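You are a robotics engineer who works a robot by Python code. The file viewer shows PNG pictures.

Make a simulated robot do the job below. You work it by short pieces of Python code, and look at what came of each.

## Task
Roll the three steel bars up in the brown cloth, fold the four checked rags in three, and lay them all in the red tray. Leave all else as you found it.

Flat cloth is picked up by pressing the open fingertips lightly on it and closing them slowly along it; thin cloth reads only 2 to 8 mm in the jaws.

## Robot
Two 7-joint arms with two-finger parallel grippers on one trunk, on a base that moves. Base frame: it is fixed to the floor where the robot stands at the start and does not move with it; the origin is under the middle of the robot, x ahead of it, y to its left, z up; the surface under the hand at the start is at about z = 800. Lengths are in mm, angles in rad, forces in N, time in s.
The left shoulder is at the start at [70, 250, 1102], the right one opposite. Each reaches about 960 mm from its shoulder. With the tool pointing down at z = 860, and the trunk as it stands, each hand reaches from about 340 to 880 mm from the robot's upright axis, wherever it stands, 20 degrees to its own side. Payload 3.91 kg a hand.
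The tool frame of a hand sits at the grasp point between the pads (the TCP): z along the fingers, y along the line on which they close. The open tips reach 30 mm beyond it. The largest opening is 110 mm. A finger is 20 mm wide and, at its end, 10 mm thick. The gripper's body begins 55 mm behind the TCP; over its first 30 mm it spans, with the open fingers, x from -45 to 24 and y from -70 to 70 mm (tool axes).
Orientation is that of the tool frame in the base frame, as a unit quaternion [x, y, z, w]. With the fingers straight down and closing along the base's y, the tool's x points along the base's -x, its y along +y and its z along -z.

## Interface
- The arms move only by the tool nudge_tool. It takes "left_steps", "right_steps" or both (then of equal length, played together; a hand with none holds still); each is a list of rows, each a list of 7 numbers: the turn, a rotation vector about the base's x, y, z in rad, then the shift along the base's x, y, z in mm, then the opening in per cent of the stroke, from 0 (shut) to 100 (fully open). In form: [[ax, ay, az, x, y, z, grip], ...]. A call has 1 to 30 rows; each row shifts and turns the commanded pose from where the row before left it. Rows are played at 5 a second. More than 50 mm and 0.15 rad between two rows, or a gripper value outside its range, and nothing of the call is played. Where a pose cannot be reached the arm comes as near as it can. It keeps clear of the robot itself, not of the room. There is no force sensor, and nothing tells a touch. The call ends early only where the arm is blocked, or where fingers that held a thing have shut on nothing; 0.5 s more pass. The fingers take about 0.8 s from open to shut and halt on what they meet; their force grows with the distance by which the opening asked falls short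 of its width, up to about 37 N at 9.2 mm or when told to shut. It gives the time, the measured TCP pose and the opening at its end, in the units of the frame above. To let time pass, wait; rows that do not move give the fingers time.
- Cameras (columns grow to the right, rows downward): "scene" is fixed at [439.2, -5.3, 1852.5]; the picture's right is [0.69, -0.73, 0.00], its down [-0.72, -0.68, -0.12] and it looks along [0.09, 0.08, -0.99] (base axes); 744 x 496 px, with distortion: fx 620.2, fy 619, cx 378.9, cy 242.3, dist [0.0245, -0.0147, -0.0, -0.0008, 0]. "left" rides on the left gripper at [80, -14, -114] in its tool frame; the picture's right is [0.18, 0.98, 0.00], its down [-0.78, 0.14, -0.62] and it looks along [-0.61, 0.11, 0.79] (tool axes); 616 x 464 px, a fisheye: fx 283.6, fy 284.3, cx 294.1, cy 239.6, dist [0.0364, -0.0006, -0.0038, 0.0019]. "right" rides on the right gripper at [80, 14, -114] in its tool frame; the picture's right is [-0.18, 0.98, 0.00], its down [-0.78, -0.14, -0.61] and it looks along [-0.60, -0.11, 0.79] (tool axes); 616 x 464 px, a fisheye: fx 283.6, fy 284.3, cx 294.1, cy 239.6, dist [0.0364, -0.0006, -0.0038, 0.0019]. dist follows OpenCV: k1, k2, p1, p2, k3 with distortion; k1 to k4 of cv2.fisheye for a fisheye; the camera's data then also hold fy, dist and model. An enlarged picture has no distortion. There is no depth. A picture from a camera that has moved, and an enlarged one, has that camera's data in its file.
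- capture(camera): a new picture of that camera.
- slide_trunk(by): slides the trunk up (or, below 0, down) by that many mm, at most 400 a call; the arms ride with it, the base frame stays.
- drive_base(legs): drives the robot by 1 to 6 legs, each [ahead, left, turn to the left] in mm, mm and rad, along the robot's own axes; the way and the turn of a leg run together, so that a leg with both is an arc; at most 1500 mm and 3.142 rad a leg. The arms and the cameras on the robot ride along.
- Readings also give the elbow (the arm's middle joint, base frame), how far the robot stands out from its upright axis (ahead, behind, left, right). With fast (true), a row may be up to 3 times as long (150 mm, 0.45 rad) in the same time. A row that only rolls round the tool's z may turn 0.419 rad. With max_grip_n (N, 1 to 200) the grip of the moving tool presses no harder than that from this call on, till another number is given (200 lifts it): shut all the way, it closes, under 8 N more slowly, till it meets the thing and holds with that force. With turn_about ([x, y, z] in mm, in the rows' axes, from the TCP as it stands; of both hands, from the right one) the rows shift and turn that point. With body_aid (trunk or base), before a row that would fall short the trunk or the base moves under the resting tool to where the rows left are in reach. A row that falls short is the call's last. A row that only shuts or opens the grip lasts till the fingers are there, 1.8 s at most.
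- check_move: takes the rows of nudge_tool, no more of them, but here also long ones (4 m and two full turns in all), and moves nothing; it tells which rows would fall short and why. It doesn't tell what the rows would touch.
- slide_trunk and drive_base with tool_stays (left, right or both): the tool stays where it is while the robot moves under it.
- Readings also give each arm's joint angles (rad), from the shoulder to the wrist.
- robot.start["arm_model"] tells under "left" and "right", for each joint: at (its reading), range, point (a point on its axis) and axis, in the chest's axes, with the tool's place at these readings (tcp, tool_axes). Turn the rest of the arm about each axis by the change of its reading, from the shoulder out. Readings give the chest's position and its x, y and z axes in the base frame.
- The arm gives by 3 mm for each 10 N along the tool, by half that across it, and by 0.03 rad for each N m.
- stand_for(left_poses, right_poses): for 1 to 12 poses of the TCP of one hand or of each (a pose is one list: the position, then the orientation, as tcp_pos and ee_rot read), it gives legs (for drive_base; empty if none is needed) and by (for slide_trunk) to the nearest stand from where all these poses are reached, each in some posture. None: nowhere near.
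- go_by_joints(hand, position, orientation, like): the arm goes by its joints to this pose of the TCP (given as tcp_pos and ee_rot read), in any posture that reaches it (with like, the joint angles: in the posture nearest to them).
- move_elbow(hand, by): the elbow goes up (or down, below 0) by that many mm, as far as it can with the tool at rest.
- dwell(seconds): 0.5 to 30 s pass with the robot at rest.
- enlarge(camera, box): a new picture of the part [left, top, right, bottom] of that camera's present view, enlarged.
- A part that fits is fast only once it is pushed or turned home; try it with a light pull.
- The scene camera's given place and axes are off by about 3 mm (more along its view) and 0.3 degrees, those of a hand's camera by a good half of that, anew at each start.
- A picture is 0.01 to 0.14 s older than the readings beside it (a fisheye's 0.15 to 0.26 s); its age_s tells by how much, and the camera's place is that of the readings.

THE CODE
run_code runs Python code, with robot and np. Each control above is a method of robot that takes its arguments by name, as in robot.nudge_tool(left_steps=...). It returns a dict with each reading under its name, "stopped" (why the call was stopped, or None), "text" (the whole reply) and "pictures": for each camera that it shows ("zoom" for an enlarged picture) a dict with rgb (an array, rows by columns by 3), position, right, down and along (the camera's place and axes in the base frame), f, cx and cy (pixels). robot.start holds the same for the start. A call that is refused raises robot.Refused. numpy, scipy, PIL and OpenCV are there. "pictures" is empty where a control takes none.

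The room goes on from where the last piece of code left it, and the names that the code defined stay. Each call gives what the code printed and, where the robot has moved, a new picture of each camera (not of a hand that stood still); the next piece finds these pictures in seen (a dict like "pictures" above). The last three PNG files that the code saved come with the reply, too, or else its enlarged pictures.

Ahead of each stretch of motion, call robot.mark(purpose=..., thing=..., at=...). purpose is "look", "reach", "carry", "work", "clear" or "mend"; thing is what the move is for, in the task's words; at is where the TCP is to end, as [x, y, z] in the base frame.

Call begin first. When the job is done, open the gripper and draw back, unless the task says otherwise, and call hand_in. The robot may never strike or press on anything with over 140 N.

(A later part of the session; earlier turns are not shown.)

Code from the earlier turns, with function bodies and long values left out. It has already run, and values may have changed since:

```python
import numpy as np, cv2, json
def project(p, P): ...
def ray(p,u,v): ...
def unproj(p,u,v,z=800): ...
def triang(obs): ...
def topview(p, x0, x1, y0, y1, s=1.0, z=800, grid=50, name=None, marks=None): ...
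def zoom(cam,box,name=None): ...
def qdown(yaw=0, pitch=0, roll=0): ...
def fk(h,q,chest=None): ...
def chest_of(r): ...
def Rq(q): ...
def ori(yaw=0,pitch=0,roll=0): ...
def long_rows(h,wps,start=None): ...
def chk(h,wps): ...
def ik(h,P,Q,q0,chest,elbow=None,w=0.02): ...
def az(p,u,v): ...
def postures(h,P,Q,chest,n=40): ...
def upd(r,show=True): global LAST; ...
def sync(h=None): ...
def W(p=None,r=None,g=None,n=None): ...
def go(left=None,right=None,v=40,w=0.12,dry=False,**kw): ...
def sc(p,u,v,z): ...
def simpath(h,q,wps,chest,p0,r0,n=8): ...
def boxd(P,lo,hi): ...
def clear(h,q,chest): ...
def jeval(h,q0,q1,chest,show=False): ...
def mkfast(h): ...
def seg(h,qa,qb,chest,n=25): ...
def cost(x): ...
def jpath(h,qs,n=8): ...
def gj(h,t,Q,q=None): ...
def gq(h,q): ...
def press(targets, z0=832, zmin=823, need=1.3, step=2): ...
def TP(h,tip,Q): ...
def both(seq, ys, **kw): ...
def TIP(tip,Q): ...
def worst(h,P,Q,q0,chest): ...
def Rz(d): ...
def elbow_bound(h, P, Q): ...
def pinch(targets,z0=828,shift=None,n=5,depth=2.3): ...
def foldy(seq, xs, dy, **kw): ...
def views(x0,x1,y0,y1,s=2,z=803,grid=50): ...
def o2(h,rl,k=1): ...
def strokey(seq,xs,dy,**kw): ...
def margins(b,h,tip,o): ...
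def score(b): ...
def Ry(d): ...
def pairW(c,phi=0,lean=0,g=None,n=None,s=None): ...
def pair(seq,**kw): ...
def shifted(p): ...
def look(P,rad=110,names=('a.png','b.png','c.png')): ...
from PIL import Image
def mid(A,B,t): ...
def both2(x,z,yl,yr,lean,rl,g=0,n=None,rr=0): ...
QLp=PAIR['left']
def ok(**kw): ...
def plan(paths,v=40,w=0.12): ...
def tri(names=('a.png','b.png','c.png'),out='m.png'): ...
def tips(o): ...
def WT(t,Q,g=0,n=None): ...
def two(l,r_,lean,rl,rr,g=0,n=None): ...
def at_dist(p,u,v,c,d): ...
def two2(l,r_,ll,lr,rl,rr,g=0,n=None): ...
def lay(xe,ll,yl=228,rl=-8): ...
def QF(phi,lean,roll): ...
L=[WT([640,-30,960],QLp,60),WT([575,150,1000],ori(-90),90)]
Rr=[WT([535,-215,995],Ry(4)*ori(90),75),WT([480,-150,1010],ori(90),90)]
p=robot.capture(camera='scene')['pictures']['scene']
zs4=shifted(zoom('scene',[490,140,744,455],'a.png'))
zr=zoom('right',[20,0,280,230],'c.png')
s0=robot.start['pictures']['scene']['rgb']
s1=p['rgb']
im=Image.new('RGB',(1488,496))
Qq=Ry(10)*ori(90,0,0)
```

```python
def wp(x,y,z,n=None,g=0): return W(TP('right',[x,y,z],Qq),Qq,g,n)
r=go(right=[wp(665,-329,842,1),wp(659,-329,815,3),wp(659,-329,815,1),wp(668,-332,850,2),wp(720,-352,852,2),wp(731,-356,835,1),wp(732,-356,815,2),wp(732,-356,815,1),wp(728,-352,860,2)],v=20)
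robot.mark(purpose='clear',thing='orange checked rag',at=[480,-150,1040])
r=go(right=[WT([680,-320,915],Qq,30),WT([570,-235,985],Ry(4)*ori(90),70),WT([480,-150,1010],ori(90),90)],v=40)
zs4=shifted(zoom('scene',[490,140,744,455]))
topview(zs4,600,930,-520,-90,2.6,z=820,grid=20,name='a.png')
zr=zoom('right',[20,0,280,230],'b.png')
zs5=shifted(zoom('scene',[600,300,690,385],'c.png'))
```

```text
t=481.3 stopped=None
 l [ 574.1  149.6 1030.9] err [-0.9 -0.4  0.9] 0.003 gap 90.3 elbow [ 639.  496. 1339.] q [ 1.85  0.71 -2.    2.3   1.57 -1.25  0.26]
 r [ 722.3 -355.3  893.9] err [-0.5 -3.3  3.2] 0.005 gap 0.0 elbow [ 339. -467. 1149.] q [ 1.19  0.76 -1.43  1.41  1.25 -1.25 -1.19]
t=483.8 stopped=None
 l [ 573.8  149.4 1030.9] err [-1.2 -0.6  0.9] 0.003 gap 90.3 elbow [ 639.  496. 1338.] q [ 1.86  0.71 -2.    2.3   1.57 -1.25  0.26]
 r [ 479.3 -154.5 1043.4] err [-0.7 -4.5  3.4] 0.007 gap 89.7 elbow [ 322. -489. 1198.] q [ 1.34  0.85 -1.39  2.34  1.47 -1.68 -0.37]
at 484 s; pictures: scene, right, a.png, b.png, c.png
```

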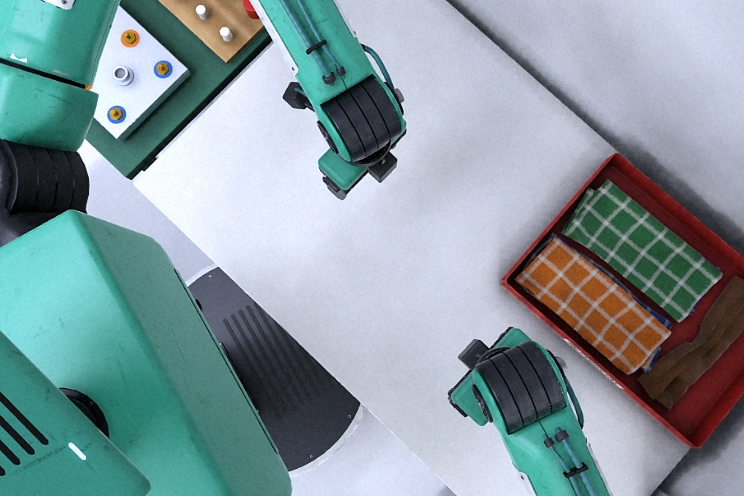

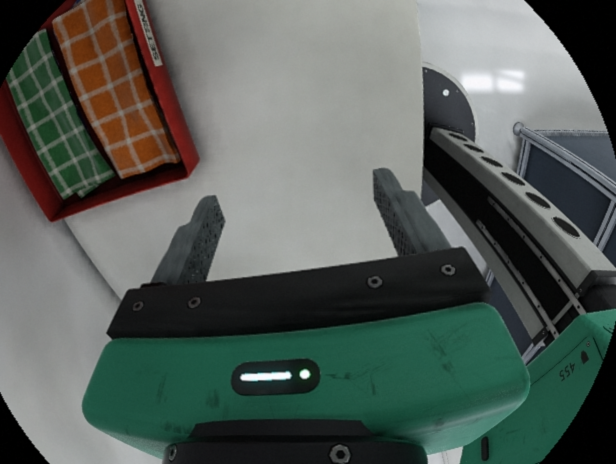

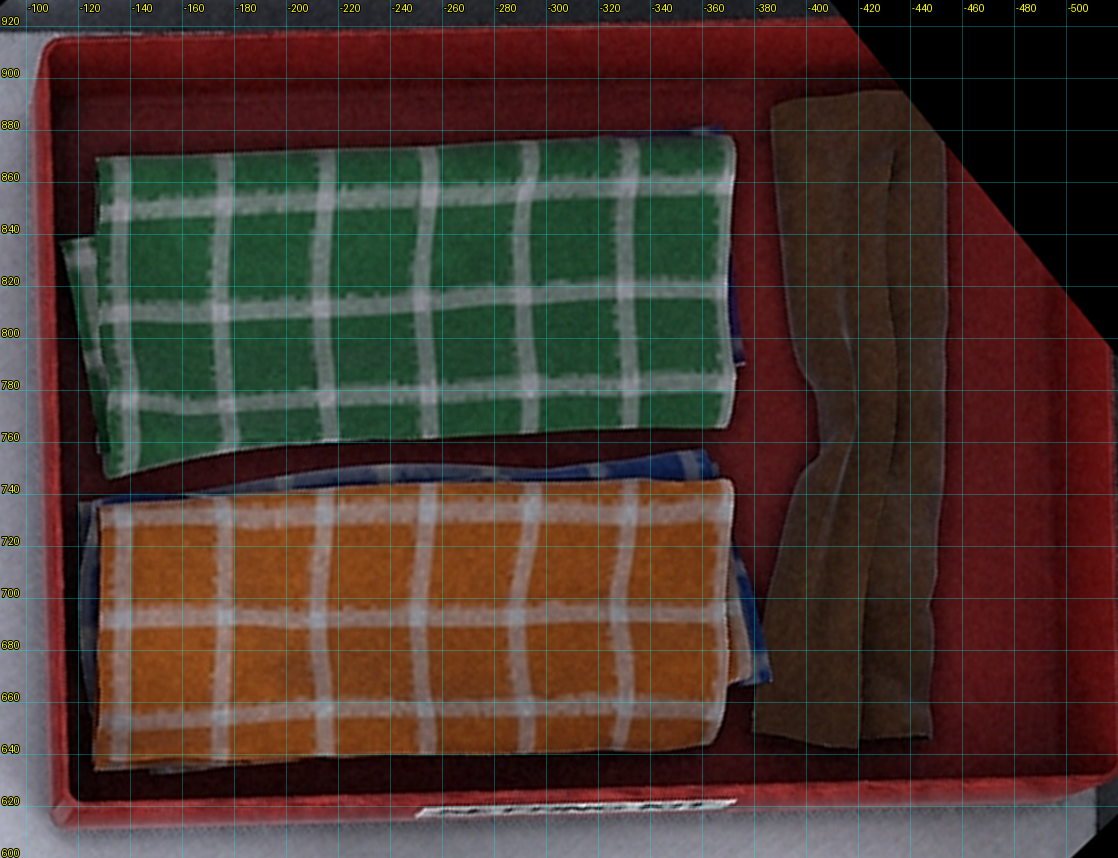

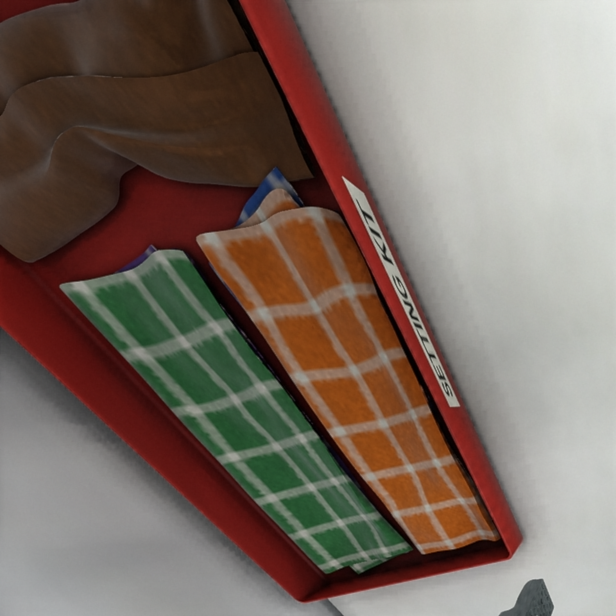

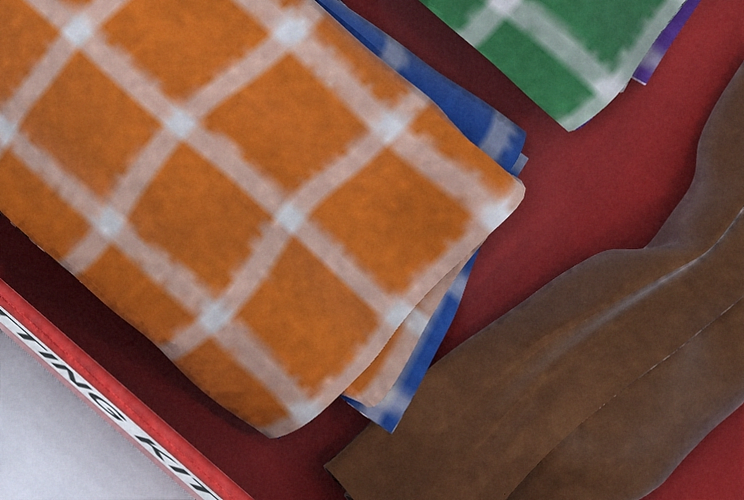

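```python
from PIL import Image
r = robot.capture(camera="scene")
p = r["pictures"]["scene"]
im = Image.fromarray(np.asarray(p["rgb"]).astype(np.uint8))
im = im.resize((im.width*2, im.height*2), Image.LANCZOS)
im.save("final_scene.png")
print(r["text"][:1500])
```

```text
taken
at 484 s; pictures: final_scene.png
```

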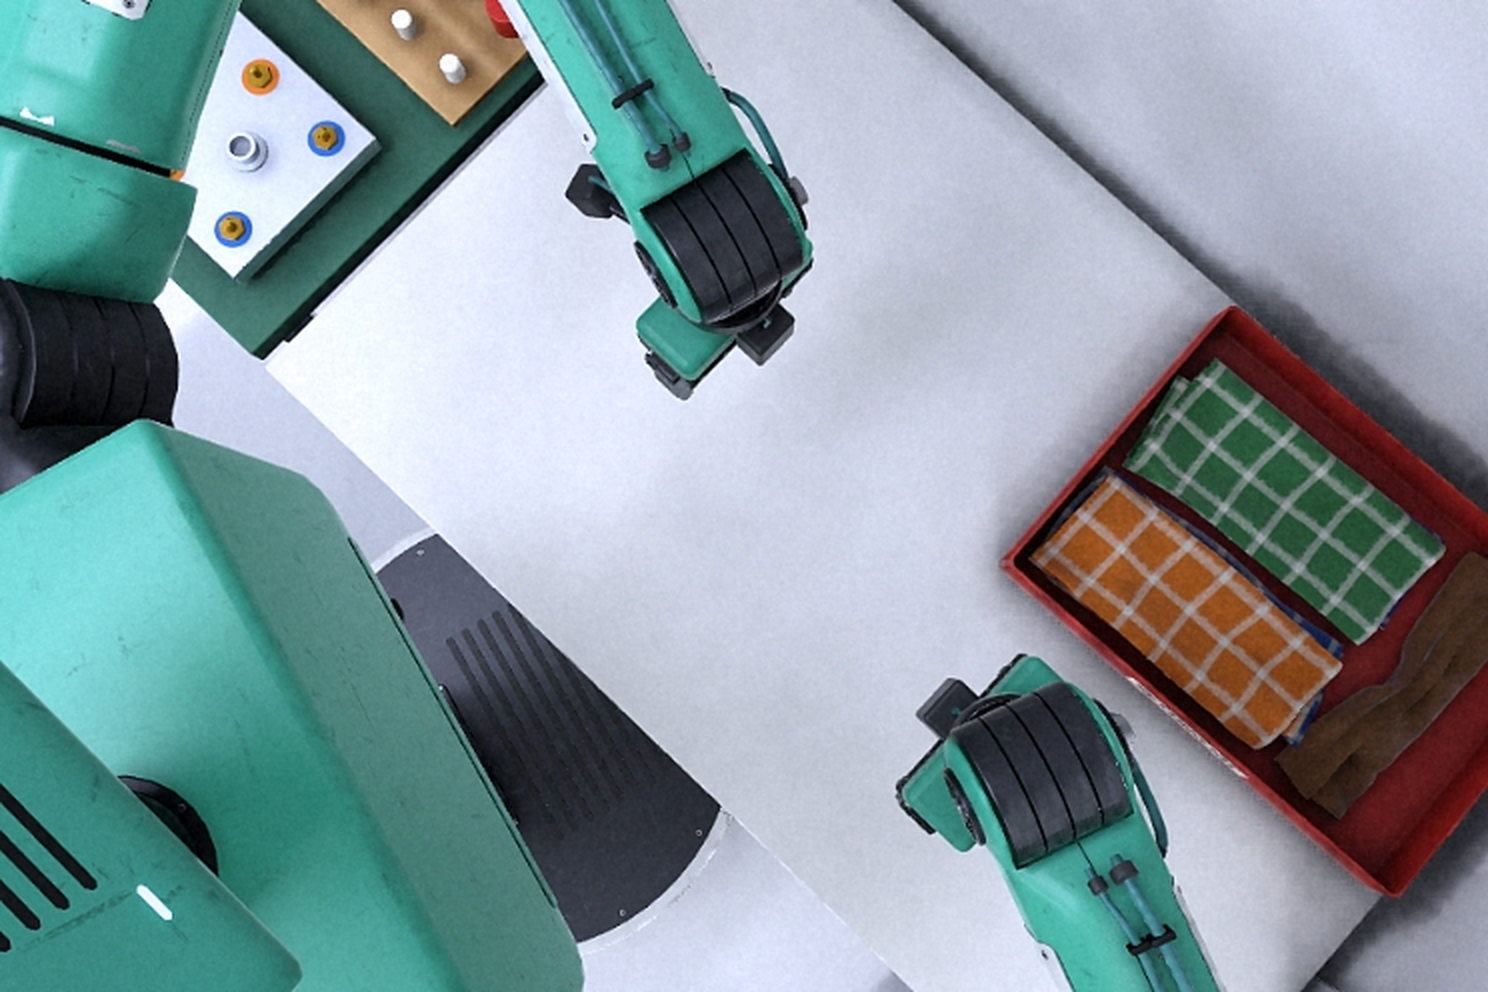

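Request:
hand_in()

```text
Handed in.
```

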